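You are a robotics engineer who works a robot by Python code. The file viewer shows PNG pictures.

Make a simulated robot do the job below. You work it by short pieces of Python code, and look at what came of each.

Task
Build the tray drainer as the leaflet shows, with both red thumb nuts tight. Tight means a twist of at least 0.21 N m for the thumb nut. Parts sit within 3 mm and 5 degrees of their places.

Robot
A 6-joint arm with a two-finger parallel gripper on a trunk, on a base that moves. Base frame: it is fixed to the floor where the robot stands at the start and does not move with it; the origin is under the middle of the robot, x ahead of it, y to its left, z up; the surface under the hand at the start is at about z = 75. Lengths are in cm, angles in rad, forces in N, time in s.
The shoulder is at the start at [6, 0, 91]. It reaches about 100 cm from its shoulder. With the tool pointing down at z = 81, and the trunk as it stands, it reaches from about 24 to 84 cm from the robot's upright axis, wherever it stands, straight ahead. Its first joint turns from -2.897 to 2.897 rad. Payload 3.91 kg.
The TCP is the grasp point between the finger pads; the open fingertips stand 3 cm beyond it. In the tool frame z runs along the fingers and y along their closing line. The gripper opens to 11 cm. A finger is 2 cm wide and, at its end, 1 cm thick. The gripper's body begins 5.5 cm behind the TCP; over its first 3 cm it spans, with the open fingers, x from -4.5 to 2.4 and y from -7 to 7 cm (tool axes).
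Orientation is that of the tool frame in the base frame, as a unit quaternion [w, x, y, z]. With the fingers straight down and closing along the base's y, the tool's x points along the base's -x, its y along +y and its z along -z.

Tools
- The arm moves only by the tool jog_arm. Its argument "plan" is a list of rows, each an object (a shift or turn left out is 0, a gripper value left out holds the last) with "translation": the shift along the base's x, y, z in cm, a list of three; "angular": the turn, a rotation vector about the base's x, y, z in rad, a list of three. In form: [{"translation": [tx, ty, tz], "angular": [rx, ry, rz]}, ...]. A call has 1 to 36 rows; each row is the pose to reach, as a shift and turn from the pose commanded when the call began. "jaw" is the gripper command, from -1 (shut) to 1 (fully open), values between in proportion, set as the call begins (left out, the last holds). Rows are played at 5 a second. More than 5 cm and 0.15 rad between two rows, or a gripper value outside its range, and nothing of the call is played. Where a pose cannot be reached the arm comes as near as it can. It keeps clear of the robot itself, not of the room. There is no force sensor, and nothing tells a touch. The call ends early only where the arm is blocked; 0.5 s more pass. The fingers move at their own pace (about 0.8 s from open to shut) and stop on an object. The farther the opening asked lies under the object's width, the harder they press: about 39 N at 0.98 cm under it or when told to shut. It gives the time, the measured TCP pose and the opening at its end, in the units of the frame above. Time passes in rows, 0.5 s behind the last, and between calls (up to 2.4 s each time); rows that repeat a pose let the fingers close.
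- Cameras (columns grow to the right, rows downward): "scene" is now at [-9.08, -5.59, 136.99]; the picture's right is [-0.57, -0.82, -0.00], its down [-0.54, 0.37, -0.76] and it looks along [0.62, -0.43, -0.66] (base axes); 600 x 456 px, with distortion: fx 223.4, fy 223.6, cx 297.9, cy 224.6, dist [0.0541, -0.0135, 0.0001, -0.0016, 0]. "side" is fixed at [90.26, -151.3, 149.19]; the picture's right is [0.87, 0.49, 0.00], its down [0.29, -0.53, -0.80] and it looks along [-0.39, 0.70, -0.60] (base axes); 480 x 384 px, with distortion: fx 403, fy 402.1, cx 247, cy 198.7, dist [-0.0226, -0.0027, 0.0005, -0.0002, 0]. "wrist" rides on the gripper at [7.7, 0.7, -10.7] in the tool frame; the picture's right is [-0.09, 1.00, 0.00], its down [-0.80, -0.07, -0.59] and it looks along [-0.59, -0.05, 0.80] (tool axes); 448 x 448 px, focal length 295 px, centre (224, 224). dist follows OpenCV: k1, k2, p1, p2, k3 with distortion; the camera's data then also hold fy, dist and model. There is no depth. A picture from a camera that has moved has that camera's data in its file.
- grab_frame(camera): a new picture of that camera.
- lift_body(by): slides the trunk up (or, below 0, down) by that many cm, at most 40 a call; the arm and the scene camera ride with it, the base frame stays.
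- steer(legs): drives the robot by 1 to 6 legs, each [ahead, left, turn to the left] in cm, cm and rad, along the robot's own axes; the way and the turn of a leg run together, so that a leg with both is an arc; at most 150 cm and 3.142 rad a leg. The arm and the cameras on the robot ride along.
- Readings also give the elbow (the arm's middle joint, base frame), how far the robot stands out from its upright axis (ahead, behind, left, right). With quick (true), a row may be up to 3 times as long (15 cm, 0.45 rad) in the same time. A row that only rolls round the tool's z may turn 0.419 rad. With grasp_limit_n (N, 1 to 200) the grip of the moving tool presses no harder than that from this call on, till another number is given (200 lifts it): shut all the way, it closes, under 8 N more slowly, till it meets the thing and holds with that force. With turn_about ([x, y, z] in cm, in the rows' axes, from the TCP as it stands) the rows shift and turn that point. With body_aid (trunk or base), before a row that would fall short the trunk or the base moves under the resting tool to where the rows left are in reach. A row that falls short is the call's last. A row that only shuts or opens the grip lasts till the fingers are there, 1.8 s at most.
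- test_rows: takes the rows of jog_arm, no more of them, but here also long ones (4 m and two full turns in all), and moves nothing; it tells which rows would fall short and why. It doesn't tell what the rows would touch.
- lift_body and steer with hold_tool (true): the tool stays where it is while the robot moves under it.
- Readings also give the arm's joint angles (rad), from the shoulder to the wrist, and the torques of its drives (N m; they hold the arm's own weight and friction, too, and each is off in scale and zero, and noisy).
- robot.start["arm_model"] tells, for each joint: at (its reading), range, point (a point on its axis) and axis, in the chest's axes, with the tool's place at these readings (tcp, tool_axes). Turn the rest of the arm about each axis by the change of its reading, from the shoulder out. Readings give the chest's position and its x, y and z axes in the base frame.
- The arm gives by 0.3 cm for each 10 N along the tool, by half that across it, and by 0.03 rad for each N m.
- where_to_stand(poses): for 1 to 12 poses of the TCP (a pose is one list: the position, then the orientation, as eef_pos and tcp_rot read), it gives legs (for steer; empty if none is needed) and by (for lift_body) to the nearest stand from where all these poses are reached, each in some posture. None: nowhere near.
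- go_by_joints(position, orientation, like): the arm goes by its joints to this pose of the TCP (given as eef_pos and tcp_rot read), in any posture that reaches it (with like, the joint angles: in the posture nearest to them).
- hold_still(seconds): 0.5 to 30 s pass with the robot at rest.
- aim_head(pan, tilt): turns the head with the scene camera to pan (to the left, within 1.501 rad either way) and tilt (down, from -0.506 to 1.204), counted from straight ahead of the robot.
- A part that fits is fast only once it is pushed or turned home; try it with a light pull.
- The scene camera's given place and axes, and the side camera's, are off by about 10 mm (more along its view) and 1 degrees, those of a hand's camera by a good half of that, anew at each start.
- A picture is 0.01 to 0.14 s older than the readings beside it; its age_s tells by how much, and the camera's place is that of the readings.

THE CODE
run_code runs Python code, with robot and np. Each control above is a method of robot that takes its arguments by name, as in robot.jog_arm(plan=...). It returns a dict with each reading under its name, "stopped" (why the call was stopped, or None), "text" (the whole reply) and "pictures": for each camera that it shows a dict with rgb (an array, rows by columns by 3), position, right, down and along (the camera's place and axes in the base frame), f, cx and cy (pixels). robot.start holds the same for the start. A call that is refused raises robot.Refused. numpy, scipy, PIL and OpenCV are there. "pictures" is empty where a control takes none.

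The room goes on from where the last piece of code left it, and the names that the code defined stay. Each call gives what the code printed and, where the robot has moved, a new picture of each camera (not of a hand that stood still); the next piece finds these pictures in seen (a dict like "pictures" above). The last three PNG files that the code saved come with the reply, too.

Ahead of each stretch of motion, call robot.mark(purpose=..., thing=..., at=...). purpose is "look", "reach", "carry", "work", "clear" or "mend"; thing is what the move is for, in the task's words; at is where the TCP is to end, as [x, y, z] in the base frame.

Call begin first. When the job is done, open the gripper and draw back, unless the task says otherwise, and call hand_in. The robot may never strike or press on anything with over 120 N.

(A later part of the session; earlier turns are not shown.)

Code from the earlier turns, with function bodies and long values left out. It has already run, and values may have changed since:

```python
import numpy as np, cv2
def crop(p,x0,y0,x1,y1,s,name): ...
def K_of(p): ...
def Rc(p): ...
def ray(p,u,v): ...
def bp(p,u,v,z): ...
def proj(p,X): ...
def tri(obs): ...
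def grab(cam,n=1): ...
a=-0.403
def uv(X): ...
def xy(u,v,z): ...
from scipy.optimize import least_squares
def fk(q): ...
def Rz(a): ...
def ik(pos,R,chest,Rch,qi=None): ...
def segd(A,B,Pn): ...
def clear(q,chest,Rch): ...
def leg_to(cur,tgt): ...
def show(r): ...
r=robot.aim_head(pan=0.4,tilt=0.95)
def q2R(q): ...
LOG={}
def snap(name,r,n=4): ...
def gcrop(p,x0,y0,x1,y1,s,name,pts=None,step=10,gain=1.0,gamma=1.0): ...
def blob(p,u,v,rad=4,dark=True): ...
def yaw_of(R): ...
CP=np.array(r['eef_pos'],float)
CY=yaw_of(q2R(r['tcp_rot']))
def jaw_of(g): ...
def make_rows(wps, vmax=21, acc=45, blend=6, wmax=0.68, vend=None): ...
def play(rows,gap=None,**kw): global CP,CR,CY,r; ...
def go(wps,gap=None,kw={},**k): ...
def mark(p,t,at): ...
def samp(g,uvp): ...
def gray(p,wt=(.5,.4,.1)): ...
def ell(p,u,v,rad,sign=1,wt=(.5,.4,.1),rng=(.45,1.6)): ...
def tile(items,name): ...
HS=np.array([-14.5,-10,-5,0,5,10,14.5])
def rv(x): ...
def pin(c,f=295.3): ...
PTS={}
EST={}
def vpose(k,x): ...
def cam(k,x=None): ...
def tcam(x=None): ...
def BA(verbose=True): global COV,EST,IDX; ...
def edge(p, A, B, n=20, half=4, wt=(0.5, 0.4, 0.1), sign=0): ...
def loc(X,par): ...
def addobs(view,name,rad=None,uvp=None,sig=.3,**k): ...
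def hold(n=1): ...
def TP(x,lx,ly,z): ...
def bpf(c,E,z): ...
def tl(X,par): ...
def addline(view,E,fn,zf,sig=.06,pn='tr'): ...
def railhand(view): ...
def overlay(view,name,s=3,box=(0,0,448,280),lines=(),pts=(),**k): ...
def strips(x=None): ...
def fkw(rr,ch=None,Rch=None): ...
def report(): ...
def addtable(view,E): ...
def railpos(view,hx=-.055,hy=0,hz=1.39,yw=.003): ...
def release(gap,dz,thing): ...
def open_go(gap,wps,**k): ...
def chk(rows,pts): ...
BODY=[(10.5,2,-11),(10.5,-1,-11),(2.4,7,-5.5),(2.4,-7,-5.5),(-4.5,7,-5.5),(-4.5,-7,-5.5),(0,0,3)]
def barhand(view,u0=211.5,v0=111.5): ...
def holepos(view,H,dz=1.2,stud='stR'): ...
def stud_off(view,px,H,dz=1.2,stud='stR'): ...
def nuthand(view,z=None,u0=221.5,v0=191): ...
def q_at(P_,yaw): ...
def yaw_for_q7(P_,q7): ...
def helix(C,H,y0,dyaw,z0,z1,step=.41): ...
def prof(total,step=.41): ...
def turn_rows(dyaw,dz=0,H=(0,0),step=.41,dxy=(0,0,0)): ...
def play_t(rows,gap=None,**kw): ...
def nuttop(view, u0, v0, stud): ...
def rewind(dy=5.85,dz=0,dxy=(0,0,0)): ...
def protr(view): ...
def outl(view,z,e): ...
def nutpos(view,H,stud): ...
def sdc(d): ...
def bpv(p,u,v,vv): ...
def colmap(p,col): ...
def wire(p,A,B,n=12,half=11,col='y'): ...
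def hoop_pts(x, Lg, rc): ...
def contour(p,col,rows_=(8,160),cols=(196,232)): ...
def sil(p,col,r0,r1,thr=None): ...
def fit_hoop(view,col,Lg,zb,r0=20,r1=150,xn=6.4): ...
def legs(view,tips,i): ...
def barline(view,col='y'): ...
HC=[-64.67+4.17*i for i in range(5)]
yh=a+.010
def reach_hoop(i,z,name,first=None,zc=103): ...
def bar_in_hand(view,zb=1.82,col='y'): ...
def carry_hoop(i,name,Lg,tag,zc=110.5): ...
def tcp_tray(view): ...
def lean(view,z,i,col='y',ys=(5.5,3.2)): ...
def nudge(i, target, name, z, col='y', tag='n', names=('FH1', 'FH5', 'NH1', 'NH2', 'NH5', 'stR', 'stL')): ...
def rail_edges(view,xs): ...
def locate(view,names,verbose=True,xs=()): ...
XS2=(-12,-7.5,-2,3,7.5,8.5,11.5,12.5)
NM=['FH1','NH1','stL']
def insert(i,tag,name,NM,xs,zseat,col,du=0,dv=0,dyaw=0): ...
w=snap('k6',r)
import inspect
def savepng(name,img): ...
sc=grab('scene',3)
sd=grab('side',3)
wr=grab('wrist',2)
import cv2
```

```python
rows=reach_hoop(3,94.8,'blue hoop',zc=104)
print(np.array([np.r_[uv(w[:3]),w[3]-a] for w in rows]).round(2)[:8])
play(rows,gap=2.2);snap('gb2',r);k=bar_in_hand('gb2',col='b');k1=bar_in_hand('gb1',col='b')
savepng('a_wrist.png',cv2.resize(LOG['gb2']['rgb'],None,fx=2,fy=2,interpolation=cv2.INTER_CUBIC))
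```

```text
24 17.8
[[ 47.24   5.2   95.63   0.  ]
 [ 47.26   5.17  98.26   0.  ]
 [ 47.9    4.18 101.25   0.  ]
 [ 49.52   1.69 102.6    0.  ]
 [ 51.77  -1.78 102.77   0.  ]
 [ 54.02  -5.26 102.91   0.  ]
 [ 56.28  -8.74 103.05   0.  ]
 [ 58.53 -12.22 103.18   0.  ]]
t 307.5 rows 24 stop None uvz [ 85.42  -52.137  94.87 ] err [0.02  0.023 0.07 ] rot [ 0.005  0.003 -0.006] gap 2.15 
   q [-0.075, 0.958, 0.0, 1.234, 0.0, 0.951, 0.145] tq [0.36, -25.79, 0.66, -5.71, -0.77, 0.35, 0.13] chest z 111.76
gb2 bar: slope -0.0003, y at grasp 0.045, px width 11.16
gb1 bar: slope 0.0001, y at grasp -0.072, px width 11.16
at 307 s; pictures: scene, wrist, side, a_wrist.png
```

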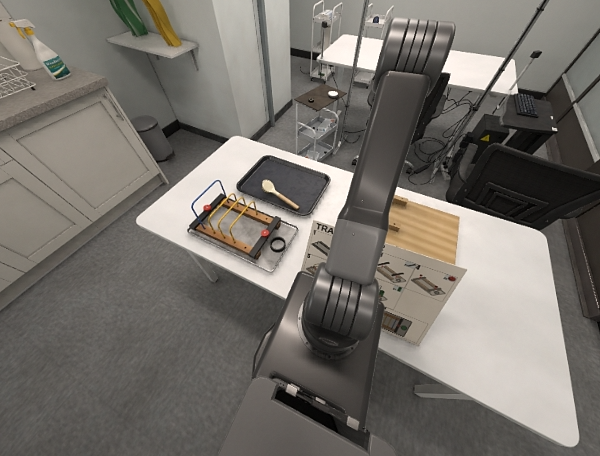

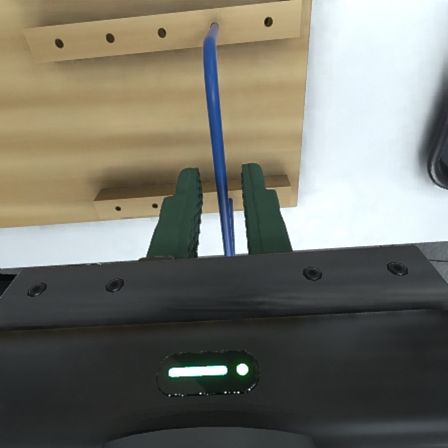

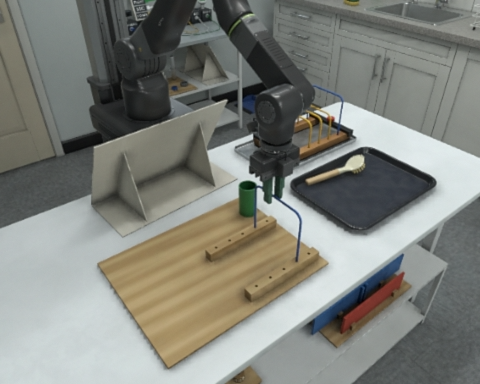

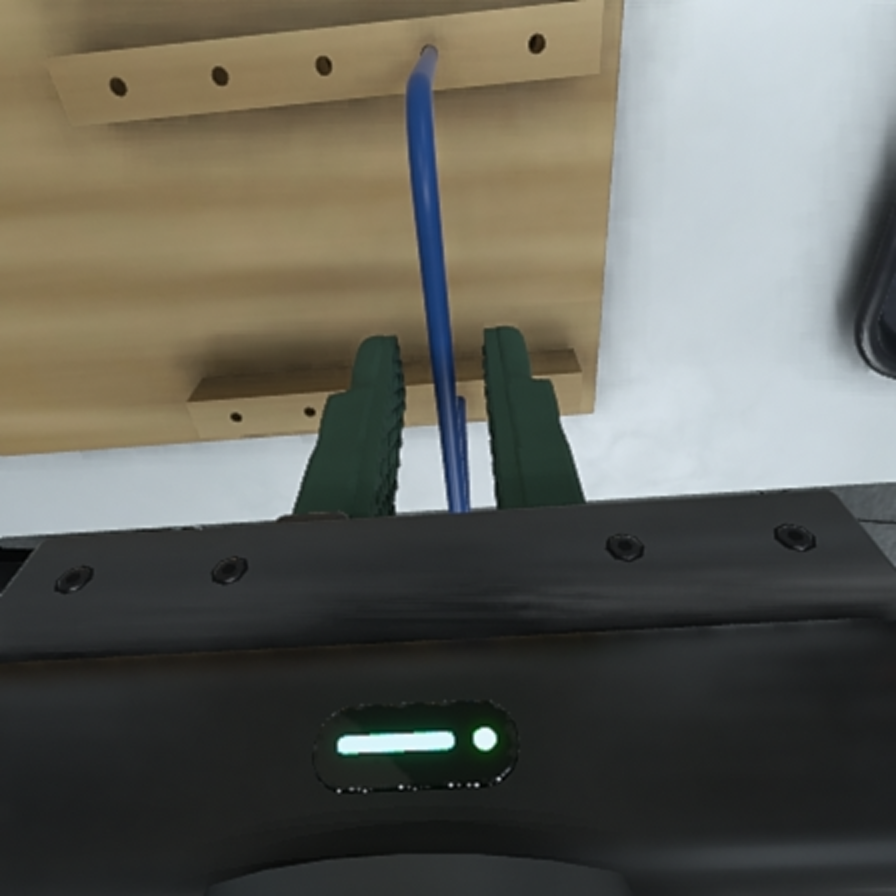

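```python
rows=carry_hoop(1,'blue hoop',17.25,'m',zc=112.5)
rows[9:,3]-=.003
print(np.array([np.r_[uv(w[:3]),w[3]-a] for w in rows]).round(3))
print(uv(TP(EST,HS[1],0,80)))
```

```text
t 308.2 rows 1 stop None uvz [ 85.381 -52.121  94.83 ] err [-0.019  0.039  0.03 ] rot [0.001 0.004 0.001] gap 0.49 
   q [-0.075, 0.96, 0.0, 1.234, 0.0, 0.951, 0.138] tq [0.9, -25.91, 0.62, -6.26, -0.8, 0.36, 0.06] chest z 111.76
24 15.0
[[ 85.4   -52.16   95.638   0.01 ]
 [ 85.4   -52.16   97.373   0.01 ]
 [ 85.4   -52.16   99.586   0.01 ]
 [ 85.4   -52.16  103.307   0.01 ]
 [ 85.4   -52.16  107.359   0.01 ]
 [ 85.166 -51.825 110.794   0.01 ]
 [ 84.068 -50.255 112.594   0.01 ]
 [ 81.969 -47.254 112.872   0.009]
 [ 79.647 -43.934 112.785   0.008]
 [ 77.299 -40.634 112.694   0.005]
 [ 74.82  -37.431 112.577   0.004]
 [ 72.211 -34.335 112.434   0.003]
 [ 69.485 -31.342 112.268   0.003]
 [ 66.655 -28.449 112.08    0.003]
 [ 63.73  -25.653 111.871   0.003]
 [ 60.726 -22.943 111.646   0.003]
 [ 57.707 -20.25  111.418   0.003]
 [ 54.752 -17.645 111.      0.003]
 [ 52.44  -15.828 109.333   0.003]
 [ 51.185 -15.092 106.908   0.003]
 [ 50.631 -14.977 104.555   0.003]
 [ 50.216 -14.977 102.277   0.003]
 [ 49.902 -14.977 100.547   0.003]
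 [ 49.797 -14.977  99.97    0.003]]
[ 48.906 -14.927  80.   ]
at 308 s; pictures: scene, wrist, side
```

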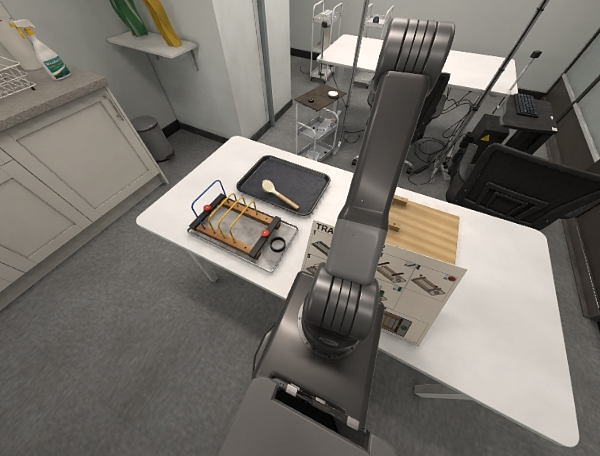

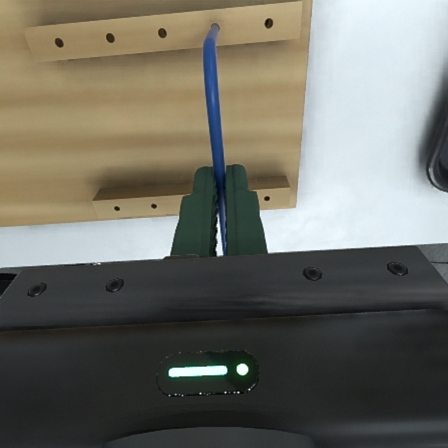

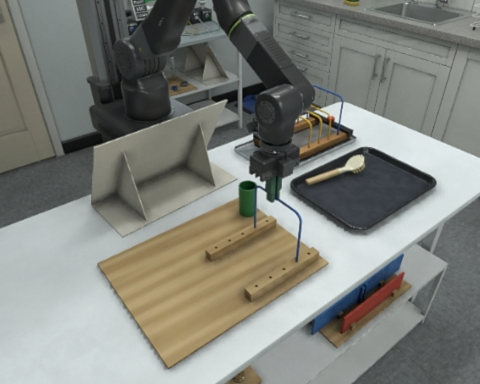

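```python
play(rows);snap('m1',r)
tips,E=fit_hoop('m1','b',17.25,1.85,r0=12)
NM=['NH1','FH1','stR'];xs=(-12,-7.5,-2.5,2.5,7.5)
locate('m1',NM,xs=xs);d=legs('m1',tips,1)
savepng('a_wrist.png',cv2.resize(LOG['m1']['rgb'][:280],None,fx=3,fy=3,interpolation=cv2.INTER_CUBIC))
print(proj(cam('m1'),[PTS[n](EST) for n in PTS]),list(PTS))
```

```text
t 314.0 rows 24 stop None uvz [ 49.811 -14.866 100.14 ] err [0.014 0.111 0.17 ] rot [ 0.     0.002 -0.002] gap 0.49 
   q [-1.101, 0.66, 0.0, 1.658, 0.003, 0.824, 1.171] tq [1.25, -20.26, 0.67, -5.19, -0.66, 0.32, 0.05] chest z 111.74
m1 n 112 rms 0.16 [ 6.5071 -0.0144  1.8586  0.0124 -0.0161  0.0059  2.1396  0.2821] 
 tips [ 6.229 -0.192 19.21  -9.769 -0.284 18.952]
   resid {'FH1': [-0.1, -0.1], 'stR': [0.1, 0.0]} [ 0.02  0.02  0.02  0.02 -0.02 -0.04 -0.01] 
   pose fix [-0.018 -0.027 -0.032] [-0.604  0.799  0.684]
tips - holes (near, far) [ 2.594 -0.181  2.401] [ 2.63  -0.221  2.62 ]
[[-239.64   255.672]
 [-202.258  283.275]
 [-210.788  255.122]
 [-176.808  281.794]
 [-178.636  254.51 ]
 [-148.275  280.133]
 [-146.386  253.896]
 [-119.469  278.456]
 [-114.036  253.28 ]
 [ -90.386  276.763]
 [ -81.586  252.662]
 [ -61.022  275.054]
 [ -52.296  252.104]
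 [ -34.351  273.501]
 [ 497.922  -38.175]
 [ 481.975  -35.712]
 [ 505.022  -56.209]
 [ 491.992  -19.623]
 [ 163.875   -3.476]
 [ 167.147   -3.049]
 [ 149.427  -18.317]
 [ 155.287   14.413]
 [ 434.095  141.561]
 [ 425.048  135.672]
 [ 440.641  124.564]
 [ 433.537  144.51 ]
 [ 190.104  160.276]
 [ 191.47   153.831]
 [ 178.73   145.332]
 [ 182.017  163.689]
 [ 486.733   72.524]
 [ 445.788   61.921]
 [ 174.344   99.647]
 [ 181.615   85.443]
 [ 162.87    -3.631]
 [ 213.164   -8.86 ]
 [ 270.028  -14.771]
 [ 327.954  -20.793]
 [ 386.971  -26.929]
 [ 447.111  -33.181]
 [ 502.224  -38.911]
 [ 189.397  162.029]
 [ 226.43   159.206]
 [ 268.105  156.03 ]
 [ 310.346  152.811]
 [ 353.164  149.547]
 [ 396.571  146.239]
 [ 436.152  143.222]
 [-110.633  312.235]
 [ -84.43   324.895]
 [ -56.047  323.363]
 [ 472.202   68.761]
 [ 176.911   94.631]] ['A0', 'B0', 'A1', 'B1', 'A2', 'B2', 'A3', 'B3', 'A4', 'B4', 'A5', 'B5', 'A6', 'B6', 'ptNL', 'pbNL', 'scNLn', 'scNLf', 'ptNR', 'pbNR', 'scNRn', 'scNRf', 'ptFL', 'pbFL', 'scFLn', 'scFLf', 'ptFR', 'pbFR', 'scFRn', 'scFRf', 'stL', 'sbL', 'stR', 'sbR', 'NH0', 'NH1', 'NH2', 'NH3', 'NH4', 'NH5', 'NH6', 'FH0', 'FH1', 'FH2', 'FH3', 'FH4', 'FH5', 'FH6', 'b1', 'n1', 'n2', 'smL', 'smR']
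at 314 s; pictures: scene, wrist, side, a_wrist.png
```

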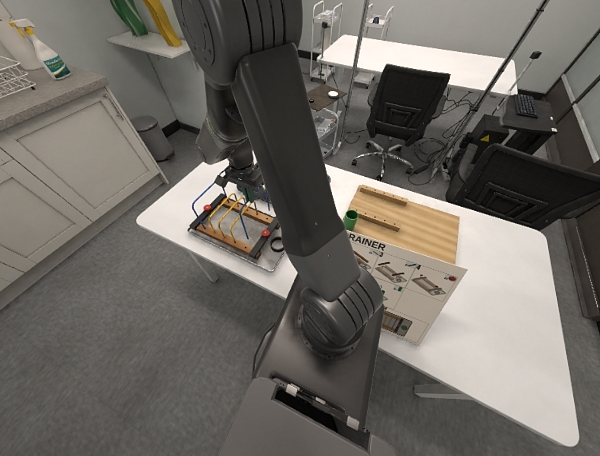

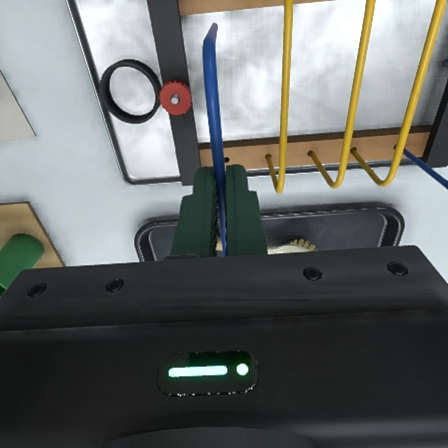

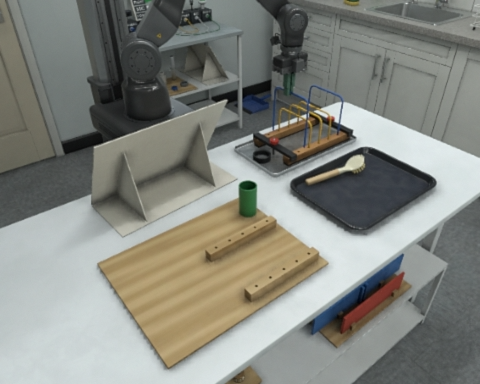

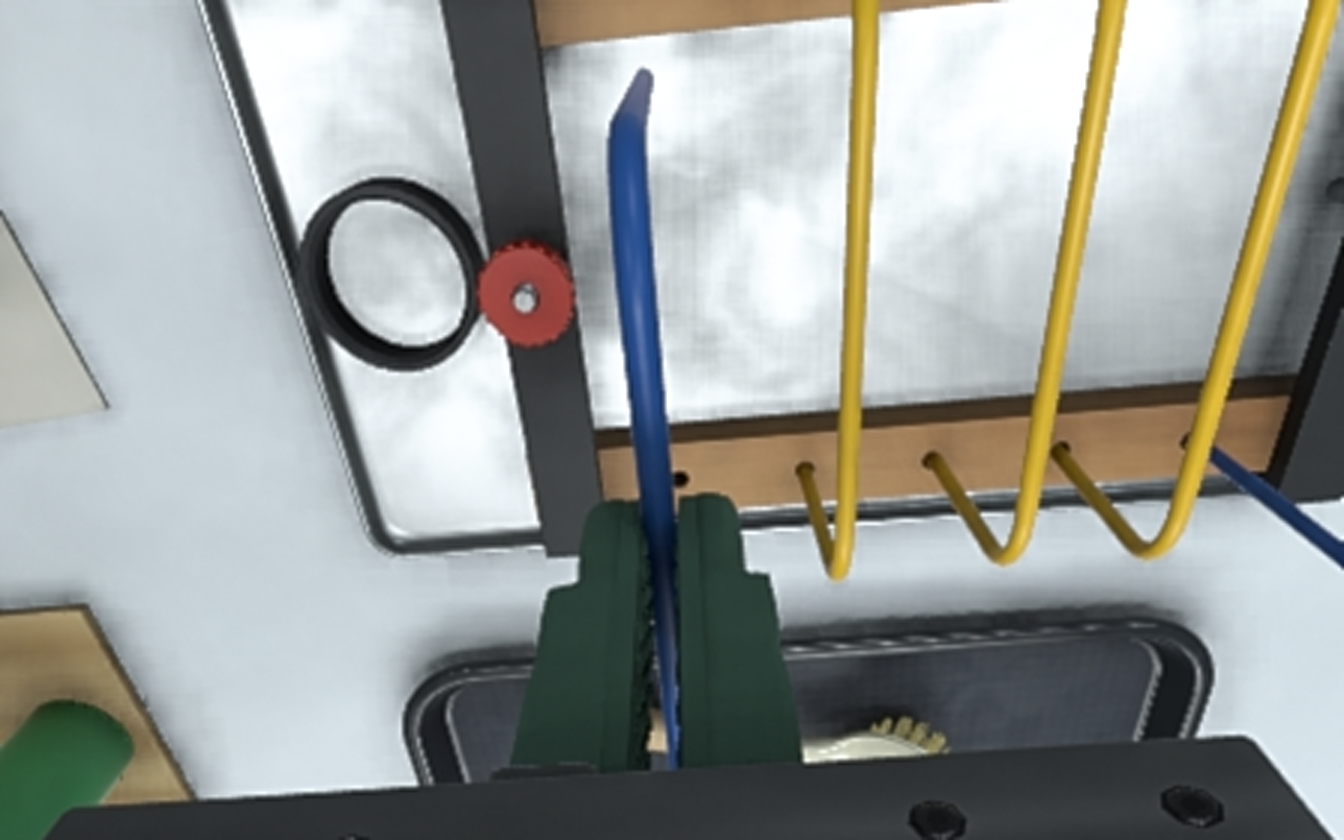

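```python
for v_ in ['k1','kc','mc','m1']:
    t_,E_=fit_hoop(v_,'b',17.25,1.85,r0=12)
A=LOG['k1']['rgb'][0:130,185:245];B=LOG['m1']['rgb'][0:130,185:245];C=LOG['kc']['rgb'][0:130,185:245];D=LOG['mc']['rgb'][0:130,185:245]
savepng('a_cmp.png',cv2.resize(np.hstack([C,A,D,B]),None,fx=6,fy=6,interpolation=cv2.INTER_CUBIC))
for v_ in ['k1','k2','k3','k4']:
    print(v_,uv(LOG[v_]['cp']),uv(LOG[v_]['tcp']))
```

```text
k1 n 117 rms 0.16 [ 6.4365 -0.0035  1.8598  0.0134 -0.0079  0.0019  2.1294  0.2823] 
 tips [ 6.3   -0.222 19.159 -9.699 -0.252 19.032]
kc n 93 rms 0.27 [ 6.2496  0.0088  1.8449  0.0259 -0.0015 -0.      3.0148  0.2827] 
 tips [ 6.224 -0.438 19.098 -9.776 -0.438 19.075]
mc n 97 rms 0.19 [ 6.4044  0.0127  1.849   0.0133 -0.0109 -0.0003  2.7346  0.2787] 
 tips [ 6.215 -0.218 19.166 -9.784 -0.212 18.992]
m1 n 112 rms 0.16 [ 6.5071 -0.0144  1.8586  0.0124 -0.0161  0.0059  2.1396  0.2821] 
 tips [ 6.229 -0.192 19.21  -9.769 -0.284 18.952]
k1 [49.8    5.023 99.97 ] [ 49.651   5.09  100.08 ]
k2 [47.292  5.139 98.035] [47.293  5.215 98.15 ]
k3 [47.242  5.159 96.635] [47.392  5.29  96.6  ]
k4 [47.242  5.231 94.9  ] [47.254  5.383 94.95 ]
at 314 s; pictures: a_cmp.png
```

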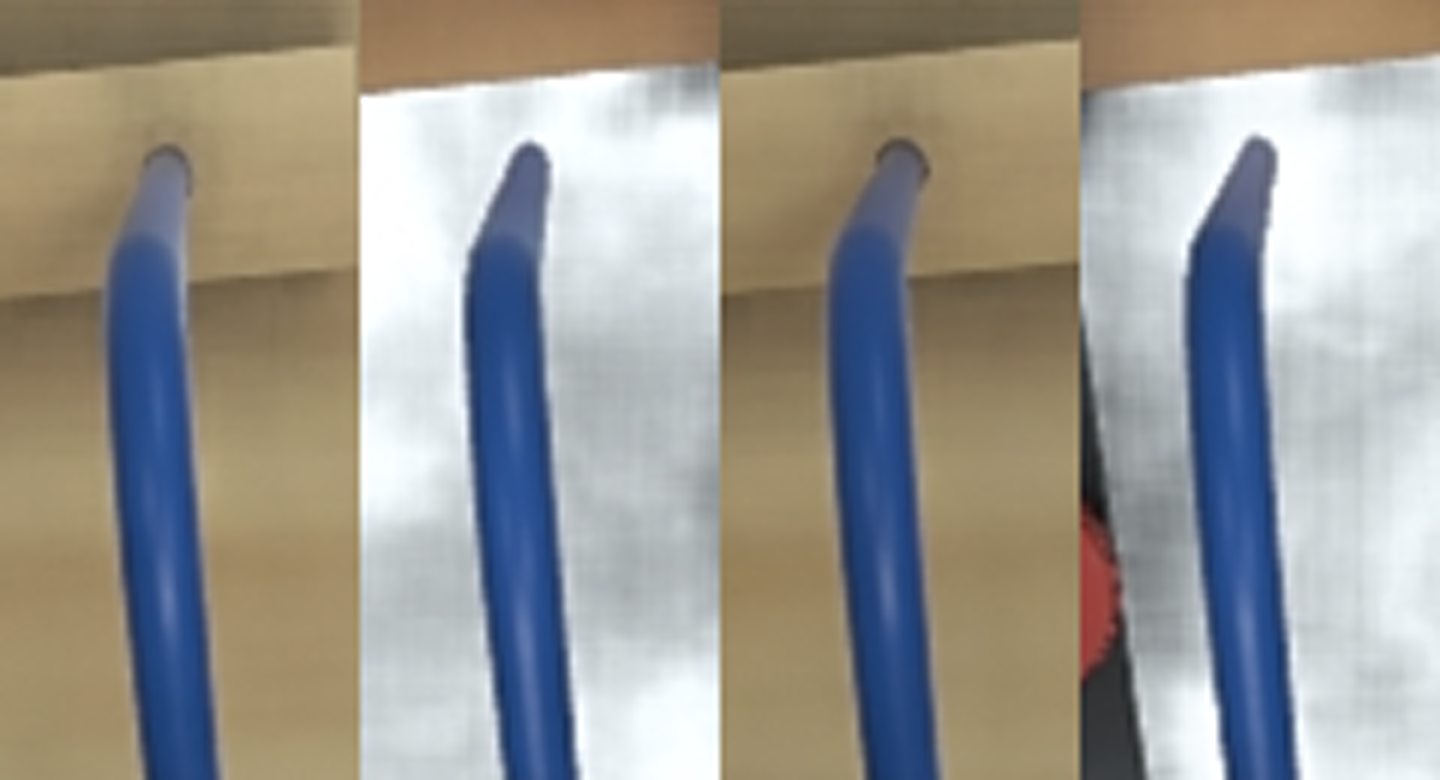

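```python
tc=tcam()
def tip_edge(view,z=18.9):
    p=LOG[view];g=p['rgb'].astype(float)
    lum=g[...,1]
    # radial edge points round the tip end
    c0=np.array([214.0,26.5]);out=[]
    for it in range(2):
        out=[]
        for th in np.radians(np.linspace(-75,75,11)):
            dvec=np.array([np.sin(th),-np.cos(th)]);s_=np.linspace(0,7,71);pr=samp(lum,c0+s_[:,None]*dvec)
            lo=pr[:8].mean();hi=pr[-12:].mean();k_=np.argmax(pr>(lo+hi)/2);out.append(c0+s_[k_]*dvec)
        out=np.array(out);P_=bpf(tc,out,z)[:,:2]
        s=least_squares(lambda x:np.r_[np.linalg.norm(P_-x[:2],axis=1)-x[2],(x[2]-.28)*.3],[6.4,-.2,.28])
        c0=proj(tc,np.r_[s.x[:2],z])[0]
    print(view,'tip centre',s.x.round(3),'rms',s.fun.std().round(3),'max x',P_[:,0].max().round(3),c0.round(2))
    return s.x
for v_ in ['k1','m1']: tip_edge(v_)
for v_ in ['k2','k3','k4','k5']:
    try: print(v_,uv(vpose(v_,EST)[0]))
    except Exception as e: print(v_,e)
print(uv(PTS['NH5'](EST)),uv(PTS['NH1'](EST)),uv(PTS['FH1'](EST)))
A=[LOG[v_]['rgb'][5:50,195:235] for v_ in ['k2','k3','k4','k5']]
savepng('a_cmp.png',cv2.resize(np.hstack(A),None,fx=9,fy=9,interpolation=cv2.INTER_CUBIC))
```

```text
k1 tip centre [ 6.306 -0.226  0.287] rms 0.005 max x 6.595 [212.81  27.37]
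m1 tip centre [ 6.37  -0.102  0.287] rms 0.007 max x 6.661 [214.17  26.34]
k2 [47.31   5.244 98.131]
k3 [47.322  5.281 96.632]
k4 [47.276  5.384 94.989]
k5 [47.285  5.329 94.986]
[40.926  5.066 78.513] [ 40.923 -14.934  78.513] [ 56.886 -14.97   78.513]
at 314 s; pictures: a_cmp.png
```

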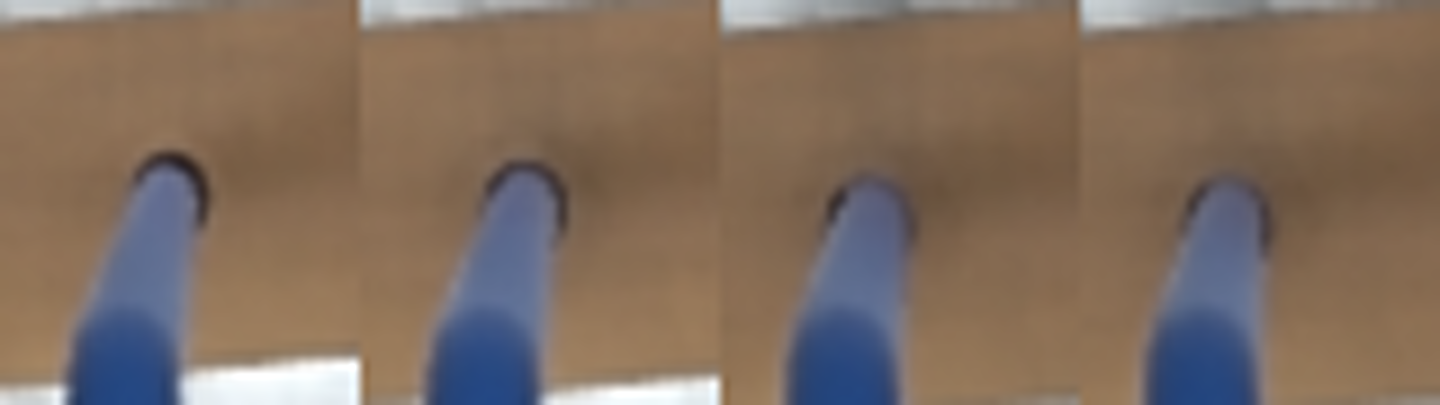

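```python
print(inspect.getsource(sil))
import matplotlib
def show(view,E,tp,s=16,box=(198,14,232,70)):
    x0,y0,x1,y1=box;im=cv2.resize(LOG[view]['rgb'][y0:y1,x0:x1],None,fx=s,fy=s,interpolation=cv2.INTER_CUBIC).copy()
    f=lambda q:(int((q[0]-x0+.5)*s),int((q[1]-y0+.5)*s))
    for e in E: cv2.circle(im,f(e),2,(255,0,0),-1)
    for t_,col in tp:
        th=np.linspace(0,2*np.pi,40);Q=proj(tc,np.c_[t_[0]+.28*np.cos(th),t_[1]+.28*np.sin(th),np.full(40,18.9)])
        cv2.polylines(im,[np.array([f(q) for q in Q],np.int32)],True,col,1)
    return im
tk,Ek=fit_hoop('k1','b',17.25,1.85,r0=12);tm,Em=fit_hoop('m1','b',17.25,1.85,r0=12)
savepng('a_cmp.png',np.hstack([show('k1',Ek,[(tk[0],(0,255,0)),((6.306,-.226),(255,160,0))]),show('m1',Em,[(tm[0],(0,255,0)),((6.37,-.102),(255,160,0))])]))
bar_in_hand('k1',col='b');bar_in_hand('m1',col='b')
```

```text
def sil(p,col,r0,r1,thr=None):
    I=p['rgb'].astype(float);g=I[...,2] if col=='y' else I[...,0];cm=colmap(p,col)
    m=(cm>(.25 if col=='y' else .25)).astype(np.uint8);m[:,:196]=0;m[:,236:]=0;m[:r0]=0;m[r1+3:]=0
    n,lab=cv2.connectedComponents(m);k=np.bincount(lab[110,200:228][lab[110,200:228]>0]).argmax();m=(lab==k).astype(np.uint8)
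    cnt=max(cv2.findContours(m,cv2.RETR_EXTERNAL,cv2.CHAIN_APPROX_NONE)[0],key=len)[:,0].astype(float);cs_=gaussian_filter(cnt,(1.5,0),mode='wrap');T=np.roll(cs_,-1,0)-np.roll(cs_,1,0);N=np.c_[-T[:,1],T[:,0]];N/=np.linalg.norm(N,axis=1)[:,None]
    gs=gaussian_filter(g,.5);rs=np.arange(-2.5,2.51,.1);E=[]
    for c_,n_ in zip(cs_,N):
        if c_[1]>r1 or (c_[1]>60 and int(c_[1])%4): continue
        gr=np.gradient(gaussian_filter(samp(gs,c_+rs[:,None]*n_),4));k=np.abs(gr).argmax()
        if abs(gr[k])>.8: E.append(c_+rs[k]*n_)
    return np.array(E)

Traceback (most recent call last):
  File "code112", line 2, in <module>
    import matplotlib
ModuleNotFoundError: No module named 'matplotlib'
at 314 s; pictures: none, as the robot has not moved
```

```python
def show(view,E,tp,s=16,box=(198,14,232,70)):
    x0,y0,x1,y1=box;im=cv2.resize(LOG[view]['rgb'][y0:y1,x0:x1],None,fx=s,fy=s,interpolation=cv2.INTER_CUBIC).copy()
    f=lambda q:(int((q[0]-x0+.5)*s),int((q[1]-y0+.5)*s))
    for e in E: cv2.circle(im,f(e),2,(255,0,0),-1)
    for t_,col in tp:
        th=np.linspace(0,2*np.pi,40);Q=proj(tc,np.c_[t_[0]+.28*np.cos(th),t_[1]+.28*np.sin(th),np.full(40,18.9)])
        cv2.polylines(im,[np.array([f(q) for q in Q],np.int32)],True,col,1)
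    return im
tk,Ek=fit_hoop('k1','b',17.25,1.85,r0=12);tm,Em=fit_hoop('m1','b',17.25,1.85,r0=12)
savepng('a_cmp.png',np.hstack([show('k1',Ek,[(tk[0],(0,255,0)),((6.306,-.226),(255,160,0))]),show('m1',Em,[(tm[0],(0,255,0)),((6.37,-.102),(255,160,0))])]))
bar_in_hand('k1',col='b');bar_in_hand('m1',col='b')
```

```text
k1 n 117 rms 0.16 [ 6.4365 -0.0035  1.8598  0.0134 -0.0079  0.0019  2.1294  0.2823] 
 tips [ 6.3   -0.222 19.159 -9.699 -0.252 19.032]
m1 n 112 rms 0.16 [ 6.5071 -0.0144  1.8586  0.0124 -0.0161  0.0059  2.1396  0.2821] 
 tips [ 6.229 -0.192 19.21  -9.769 -0.284 18.952]
k1 bar: slope 0.0043, y at grasp -0.007, px width 11.11
m1 bar: slope 0.0019, y at grasp 0.007, px width 11.04
at 314 s; pictures: a_cmp.png
```

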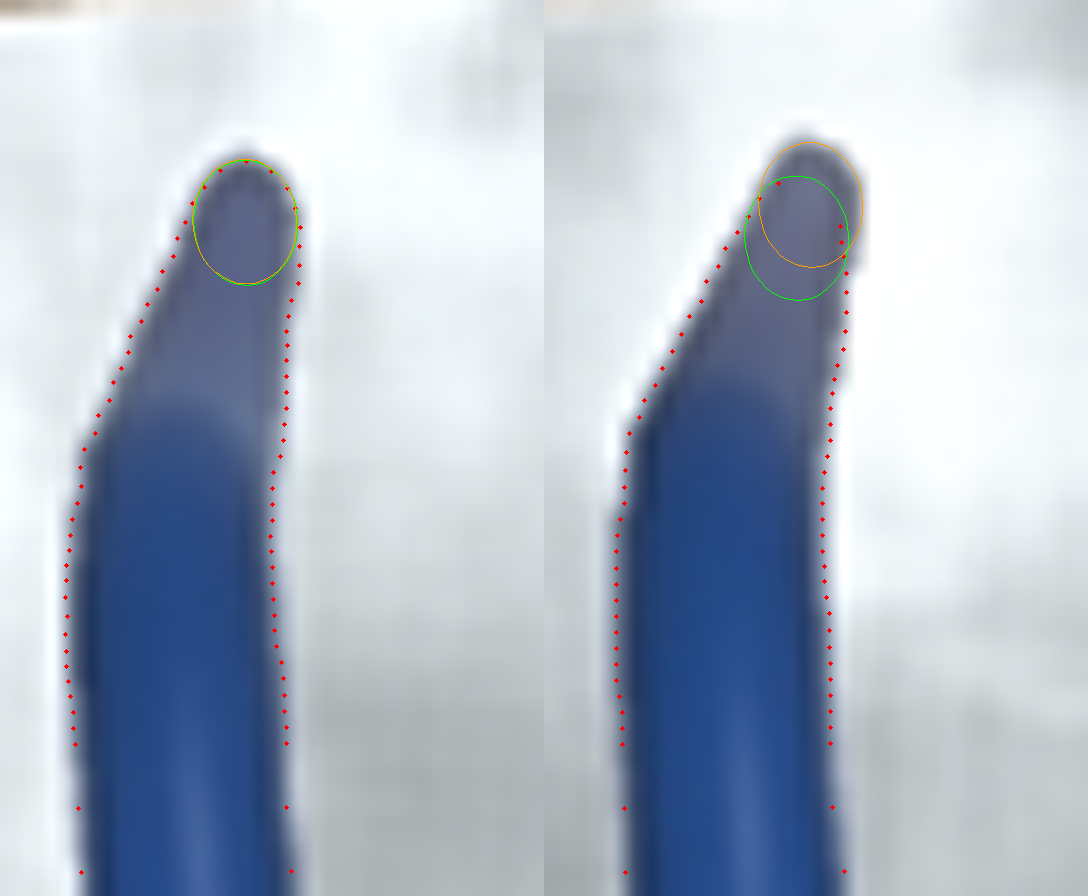

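```python
tips=np.array([[6.37,-.102,19.14],[-9.63,-.14,19.05]]);tag='m'
d=legs('m1',tips,1);m=d.mean(0);dy=-(d[1,1]-d[0,1])/16;p0=CP-xy(m[0]+.04,m[1]+.03,0);print(m,dy,uv(p0))
mark('carry','blue hoop',np.r_[p0[:2],94.95])
go([(p0+[0,0,-1.1],CY+dy+.002),(p0+[0,0,-(m[2]-.5)],CY+dy+.002,4)],vmax=8,blend=.6)
snap('m2',r);locate('m2',NM,xs=xs);d=legs('m2',tips,1)
A=LOG['m2']['rgb']
savepng('a_cmp.png',np.hstack([cv2.resize(A[5:50,195:235],None,fx=14,fy=14,interpolation=cv2.INTER_CUBIC),cv2.resize(A[155:200,205:245],None,fx=14,fy=14,interpolation=cv2.INTER_CUBIC)]))
```

```text
tips - holes (near, far) [ 2.452 -0.092  2.471] [ 2.491 -0.078  2.522]
[ 2.471 -0.085  2.497] -0.0008705550953824262 [ 47.286 -14.922  99.97 ]
t 315.2 rows 4 stop None uvz [ 47.33 -14.76  98.22] err [0.045 0.162 0.247] rot [ 0.     0.002 -0.002] gap 0.49 
   q [-1.154, 0.679, 0.0, 1.707, 0.005, 0.756, 1.223] tq [1.37, -19.53, 0.66, -4.62, -0.61, 0.31, 0.03] chest z 111.74
   resid {'NH1': [-0.0, 0.0], 'FH1': [3.4, 0.3], 'stR': [-0.4, -0.5]} [-0.01  0.    0.01 -0.01  0.02 -0.02 -0.02 -0.05] 
   pose fix [-0.04  -0.027 -0.013] [-0.654  0.717  1.097]
tips - holes (near, far) [-0.048 -0.001  0.569] [-0.01   0.051  0.622]
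at 315 s; pictures: scene, wrist, side, a_cmp.png
```

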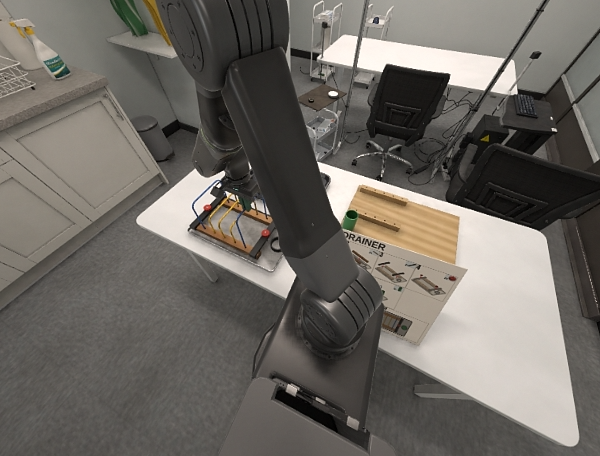

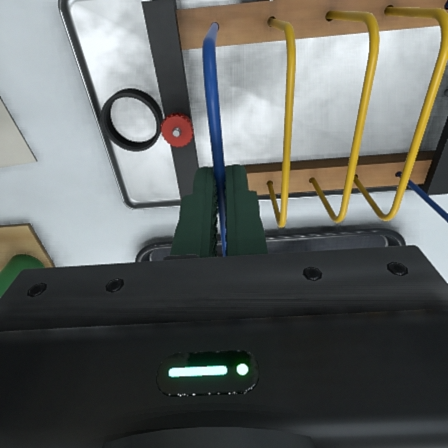

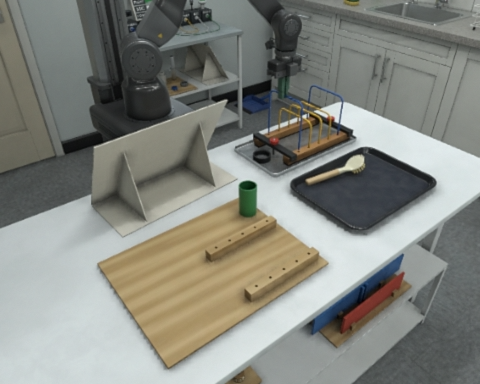

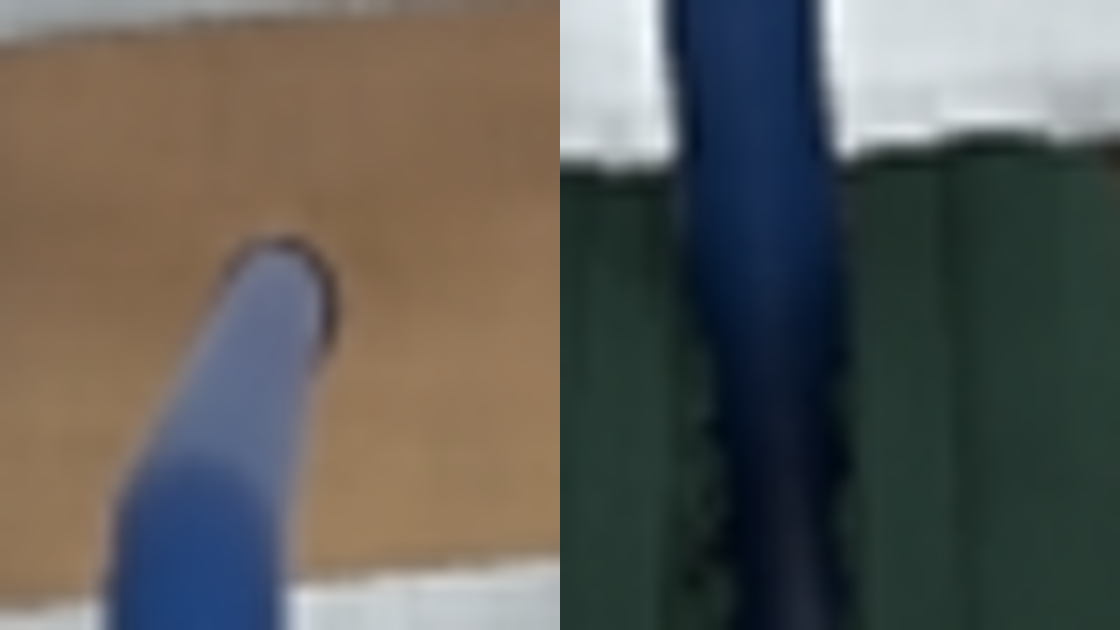

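```python
NM=['NH1','stR']
locate('m2',NM,xs=xs);d=legs('m2',tips,1)
insert(1,'m','blue hoop',NM,xs,94.95,'b',du=0,dv=0,dyaw=-.001)
vs=[v_ for v_ in ['m2','m3','m4'] if v_ in LOG]
savepng('a_cmp.png',cv2.resize(np.hstack([LOG[v_]['rgb'][5:50,195:235] for v_ in vs]),None,fx=10,fy=10,interpolation=cv2.INTER_CUBIC))
```

```text
resid {'NH1': [0.0, 0.1], 'stR': [-0.3, -0.3]} [-0.    0.01  0.01 -0.    0.01 -0.   -0.02 -0.04] 
   pose fix [-0.037 -0.035 -0.046] [-0.512  1.046  0.366]
tips - holes (near, far) [-0.052 -0.004  0.539] [-0.014  0.036  0.585]
t 316.1 rows 3 stop None uvz [ 47.396 -14.711  96.75 ] err [0.111 0.212 0.177] rot [ 0.     0.002 -0.003] gap 0.49 
   q [-1.152, 0.712, 0.0, 1.709, 0.005, 0.723, 1.223] tq [0.49, -19.97, 0.51, -4.35, -0.66, 0.29, 0.09] chest z 111.74
   resid {'NH1': [-0.1, 0.2], 'stR': [0.0, -0.2]} [-0.01 -0.   -0.02  0.   -0.   -0.07  0.   -0.03] 
   pose fix [-0.022 -0.049 -0.078] [-0.829  1.093  1.369]
tips - holes (near, far) [ 0.03   0.031 -0.963] [ 0.068  0.056 -0.916]
m3 bar in tray [-9.836  1.537] cmd [-9.996  1.621] yaw err 0.0019
m2 bar: slope 0.0028, y at grasp 0.004, px width 10.96
m3 bar: slope 0.0022, y at grasp 0.009, px width 10.94
shift 0.006747751488627773
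t 317.0 rows 4 stop None uvz [ 47.315 -14.724  95.07 ] err [0.029 0.192 0.37 ] rot [ 0.001  0.004 -0.001] gap 0.49 
   q [-1.154, 0.745, 0.0, 1.716, 0.003, 0.681, 1.223] tq [1.95, -17.2, 0.67, -3.56, -0.51, 0.28, -0.01] chest z 111.76
   resid {'NH1': [-0.0, -0.1], 'stR': [-0.3, -0.1]} [ 0.02  0.03  0.03 -0.   -0.    0.01 -0.03  0.03] 
   pose fix [-0.003 -0.045  0.008] [-0.359  0.168 -0.403]
tips - holes (near, far) [-0.057  0.028 -2.549] [-0.018  0.056 -2.522]
m4 bar in tray [-9.844  1.602] cmd [-9.989  1.621] yaw err 0.0021
at 317 s; pictures: scene, wrist, side, a_cmp.png
```

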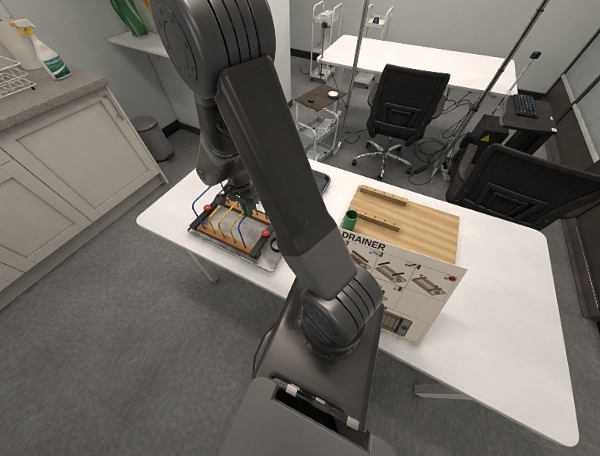

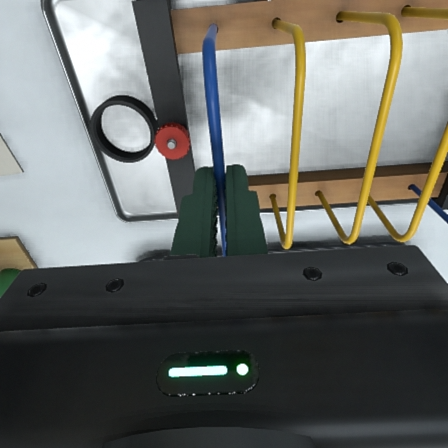

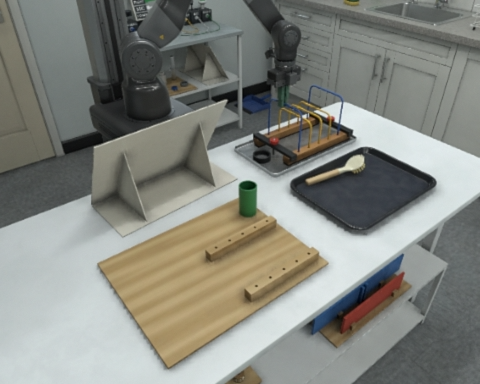

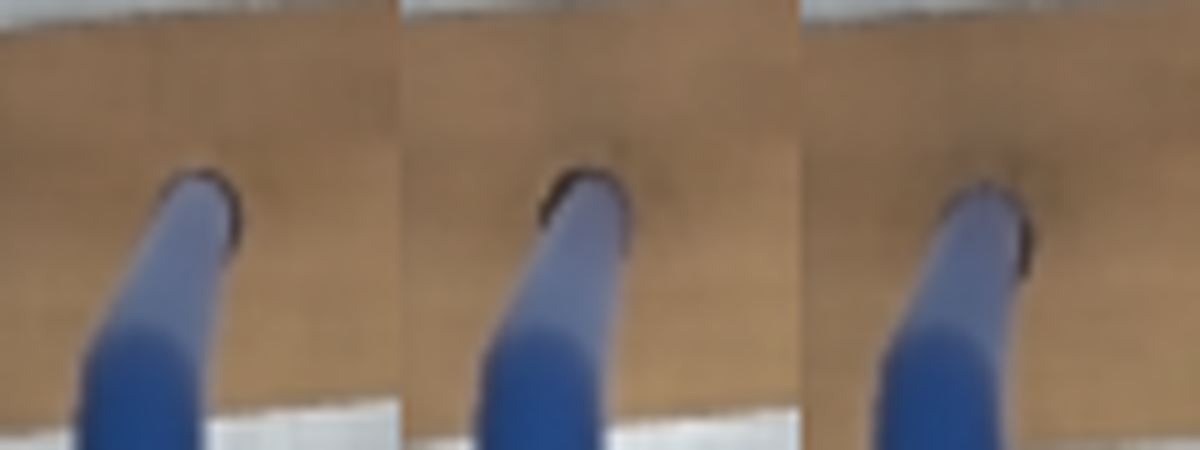

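```python
play(np.array([np.r_[CP+xy(0,.09,.2),CY]]))
snap('m5',r);locate('m5',['stR'],xs=xs);d=legs('m5',tips,1);tcp_tray('m5')
savepng('a_cmp.png',cv2.resize(np.hstack([LOG[v_]['rgb'][10:50,198:230] for v_ in ['k4','k5','k6','m4','m5']]),None,fx=9,fy=9,interpolation=cv2.INTER_CUBIC))
```

```text
t 317.5 rows 1 stop None uvz [ 47.256 -14.738  95.04 ] err [-0.03   0.088  0.14 ] rot [-0.001  0.004 -0.001] gap 0.49 
   q [-1.155, 0.745, 0.0, 1.712, 0.003, 0.684, 1.225] tq [0.88, -18.99, 0.58, -4.02, -0.61, 0.4, 0.08] chest z 111.74
   resid {'stR': [0.2, -0.1]} [ 0.01  0.01  0.02  0.01 -0.01  0.   -0.03  0.03] 
   pose fix [ 0.06   0.037 -0.002] [ 0.201 -0.801 -0.254]
tips - holes (near, far) [-0.032  0.075 -2.596] [ 0.006  0.106 -2.552]
m5 bar in tray [-9.778  1.596] cmd [-9.899  1.621] yaw err 0.0022
at 318 s; pictures: scene, wrist, side, a_cmp.png
```

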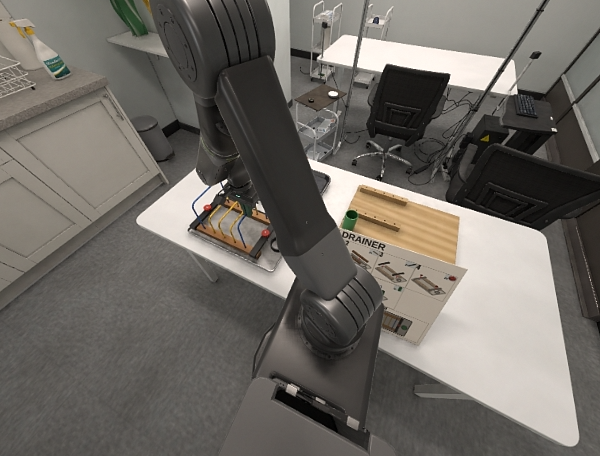

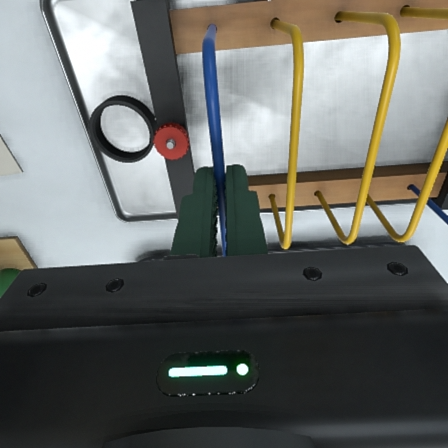

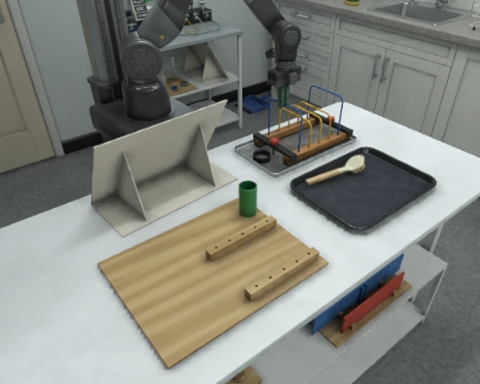

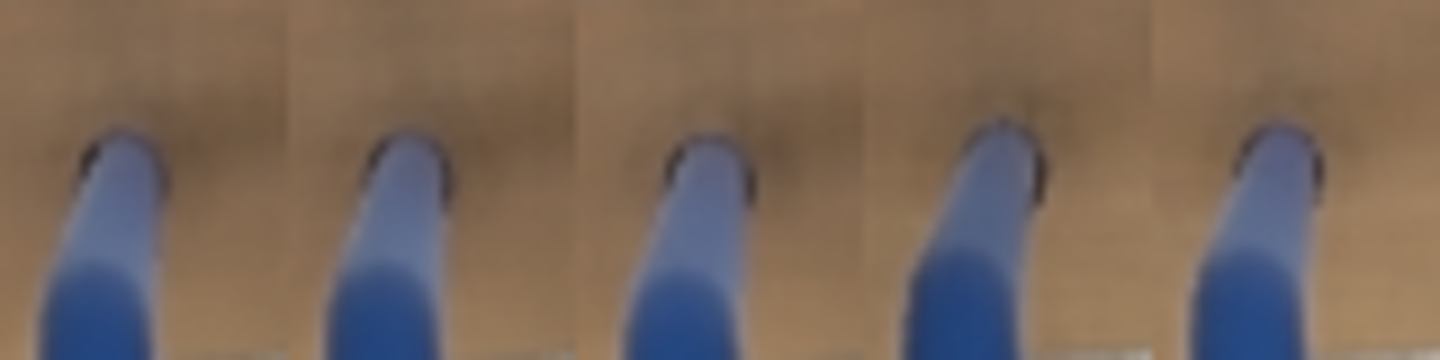

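```python
mark('clear','blue hoop',CP)
play(hold(1),gap=2.2)
snap('m6',r);locate('m6',['stR'],xs=xs);tcp_tray('m6');lean('m6',93.1,1,'b')
savepng('a_wrist.png',cv2.resize(LOG['m6']['rgb'][:280],None,fx=3,fy=3,interpolation=cv2.INTER_CUBIC))
```

```text
t 318.3 rows 1 stop None uvz [ 47.297 -14.655  95.01 ] err [0.011 0.17  0.11 ] rot [-0.001  0.004 -0.001] gap 2.17 
   q [-1.154, 0.749, 0.0, 1.712, 0.003, 0.682, 1.225] tq [1.25, -19.98, 0.57, -4.38, -0.56, 0.43, 0.03] chest z 111.74
   resid {'stR': [-0.3, -0.3]} [ 0.    0.01  0.03  0.02  0.    0.22 -0.01 -0.05] 
   pose fix [ 0.032 -0.041 -0.007] [-0.802 -0.123 -0.12 ]
m6 bar in tray [-9.776  1.583] cmd [-9.899  1.621] yaw err 0.0024
m6 hoop 1 top bar offset [1.01 1.01 1.01 1.   1.01 1.01]
at 318 s; pictures: scene, wrist, side, a_wrist.png
```

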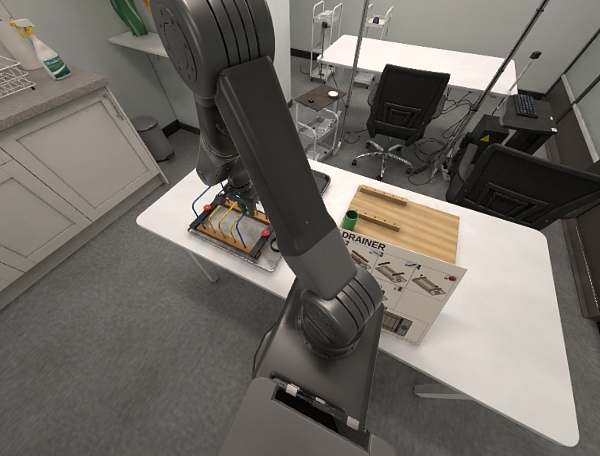

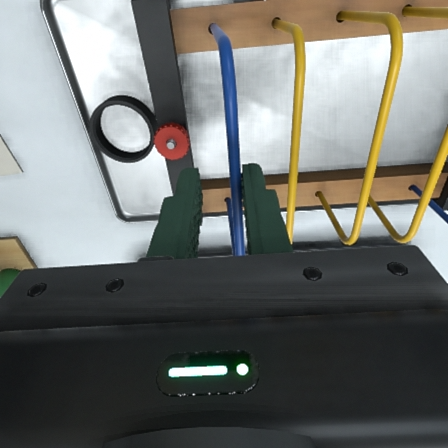

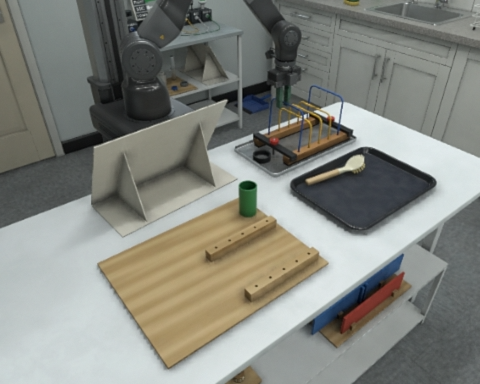

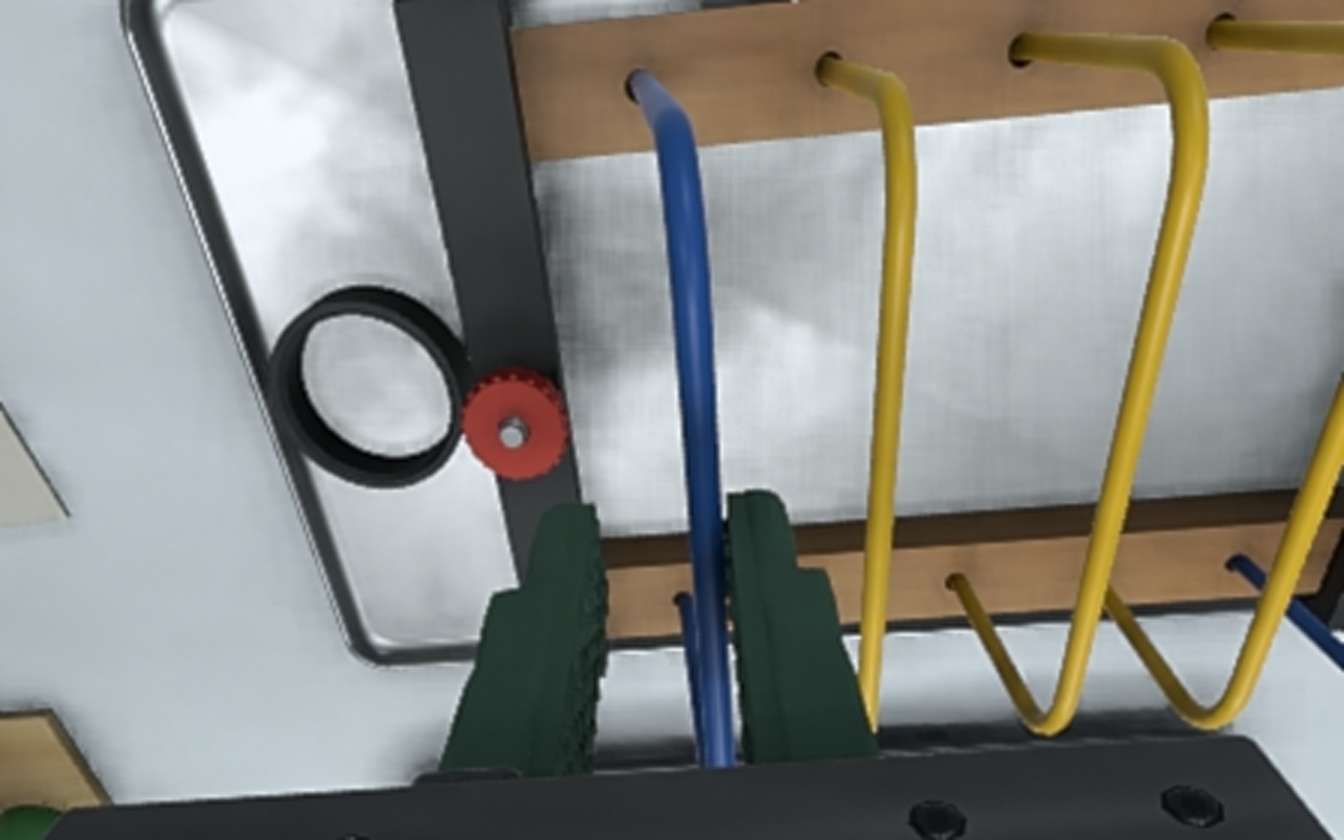

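```python
nudge(1,-.35,'blue hoop',93.1,'b','m7',('stR',))
locate('m7',['stR'],xs=xs);tcp_tray('m7');lean('m7',93.1,1,'b')
savepng('a_cmp.png',cv2.resize(np.hstack([LOG[v_]['rgb'][10:260,190:270] for v_ in ['m5','m6','m7']]),None,fx=4,fy=4,interpolation=cv2.INTER_CUBIC))
```

```text
t 319.5 rows 4 stop None uvz [ 47.278 -15.913  95.26 ] err [-0.007  0.168  0.36 ] rot [-0.001  0.004 -0.001] gap 2.17 
   q [-1.143, 0.733, 0.0, 1.747, 0.003, 0.665, 1.215] tq [1.18, -20.16, 0.58, -3.9, -0.57, 0.33, 0.04] chest z 111.74
m7 bar in tray [-11.034   1.648] cmd [-11.155   1.621] yaw err 0.0024
m7 hoop 1 top bar offset [-0.25 -0.25 -0.25 -0.26 -0.25 -0.25]
   resid {'stR': [-0.3, -0.2]} [ 0.05  0.06  0.04 -0.01 -0.04 -0.05] 
   pose fix [ 0.023 -0.044 -0.07 ] [-1.121  0.62   0.679]
m7 bar in tray [-11.038   1.611] cmd [-11.155   1.621] yaw err 0.0032
m7 hoop 1 top bar offset [-0.26 -0.26 -0.26 -0.26 -0.25 -0.26]
at 320 s; pictures: scene, wrist, side, a_cmp.png
```

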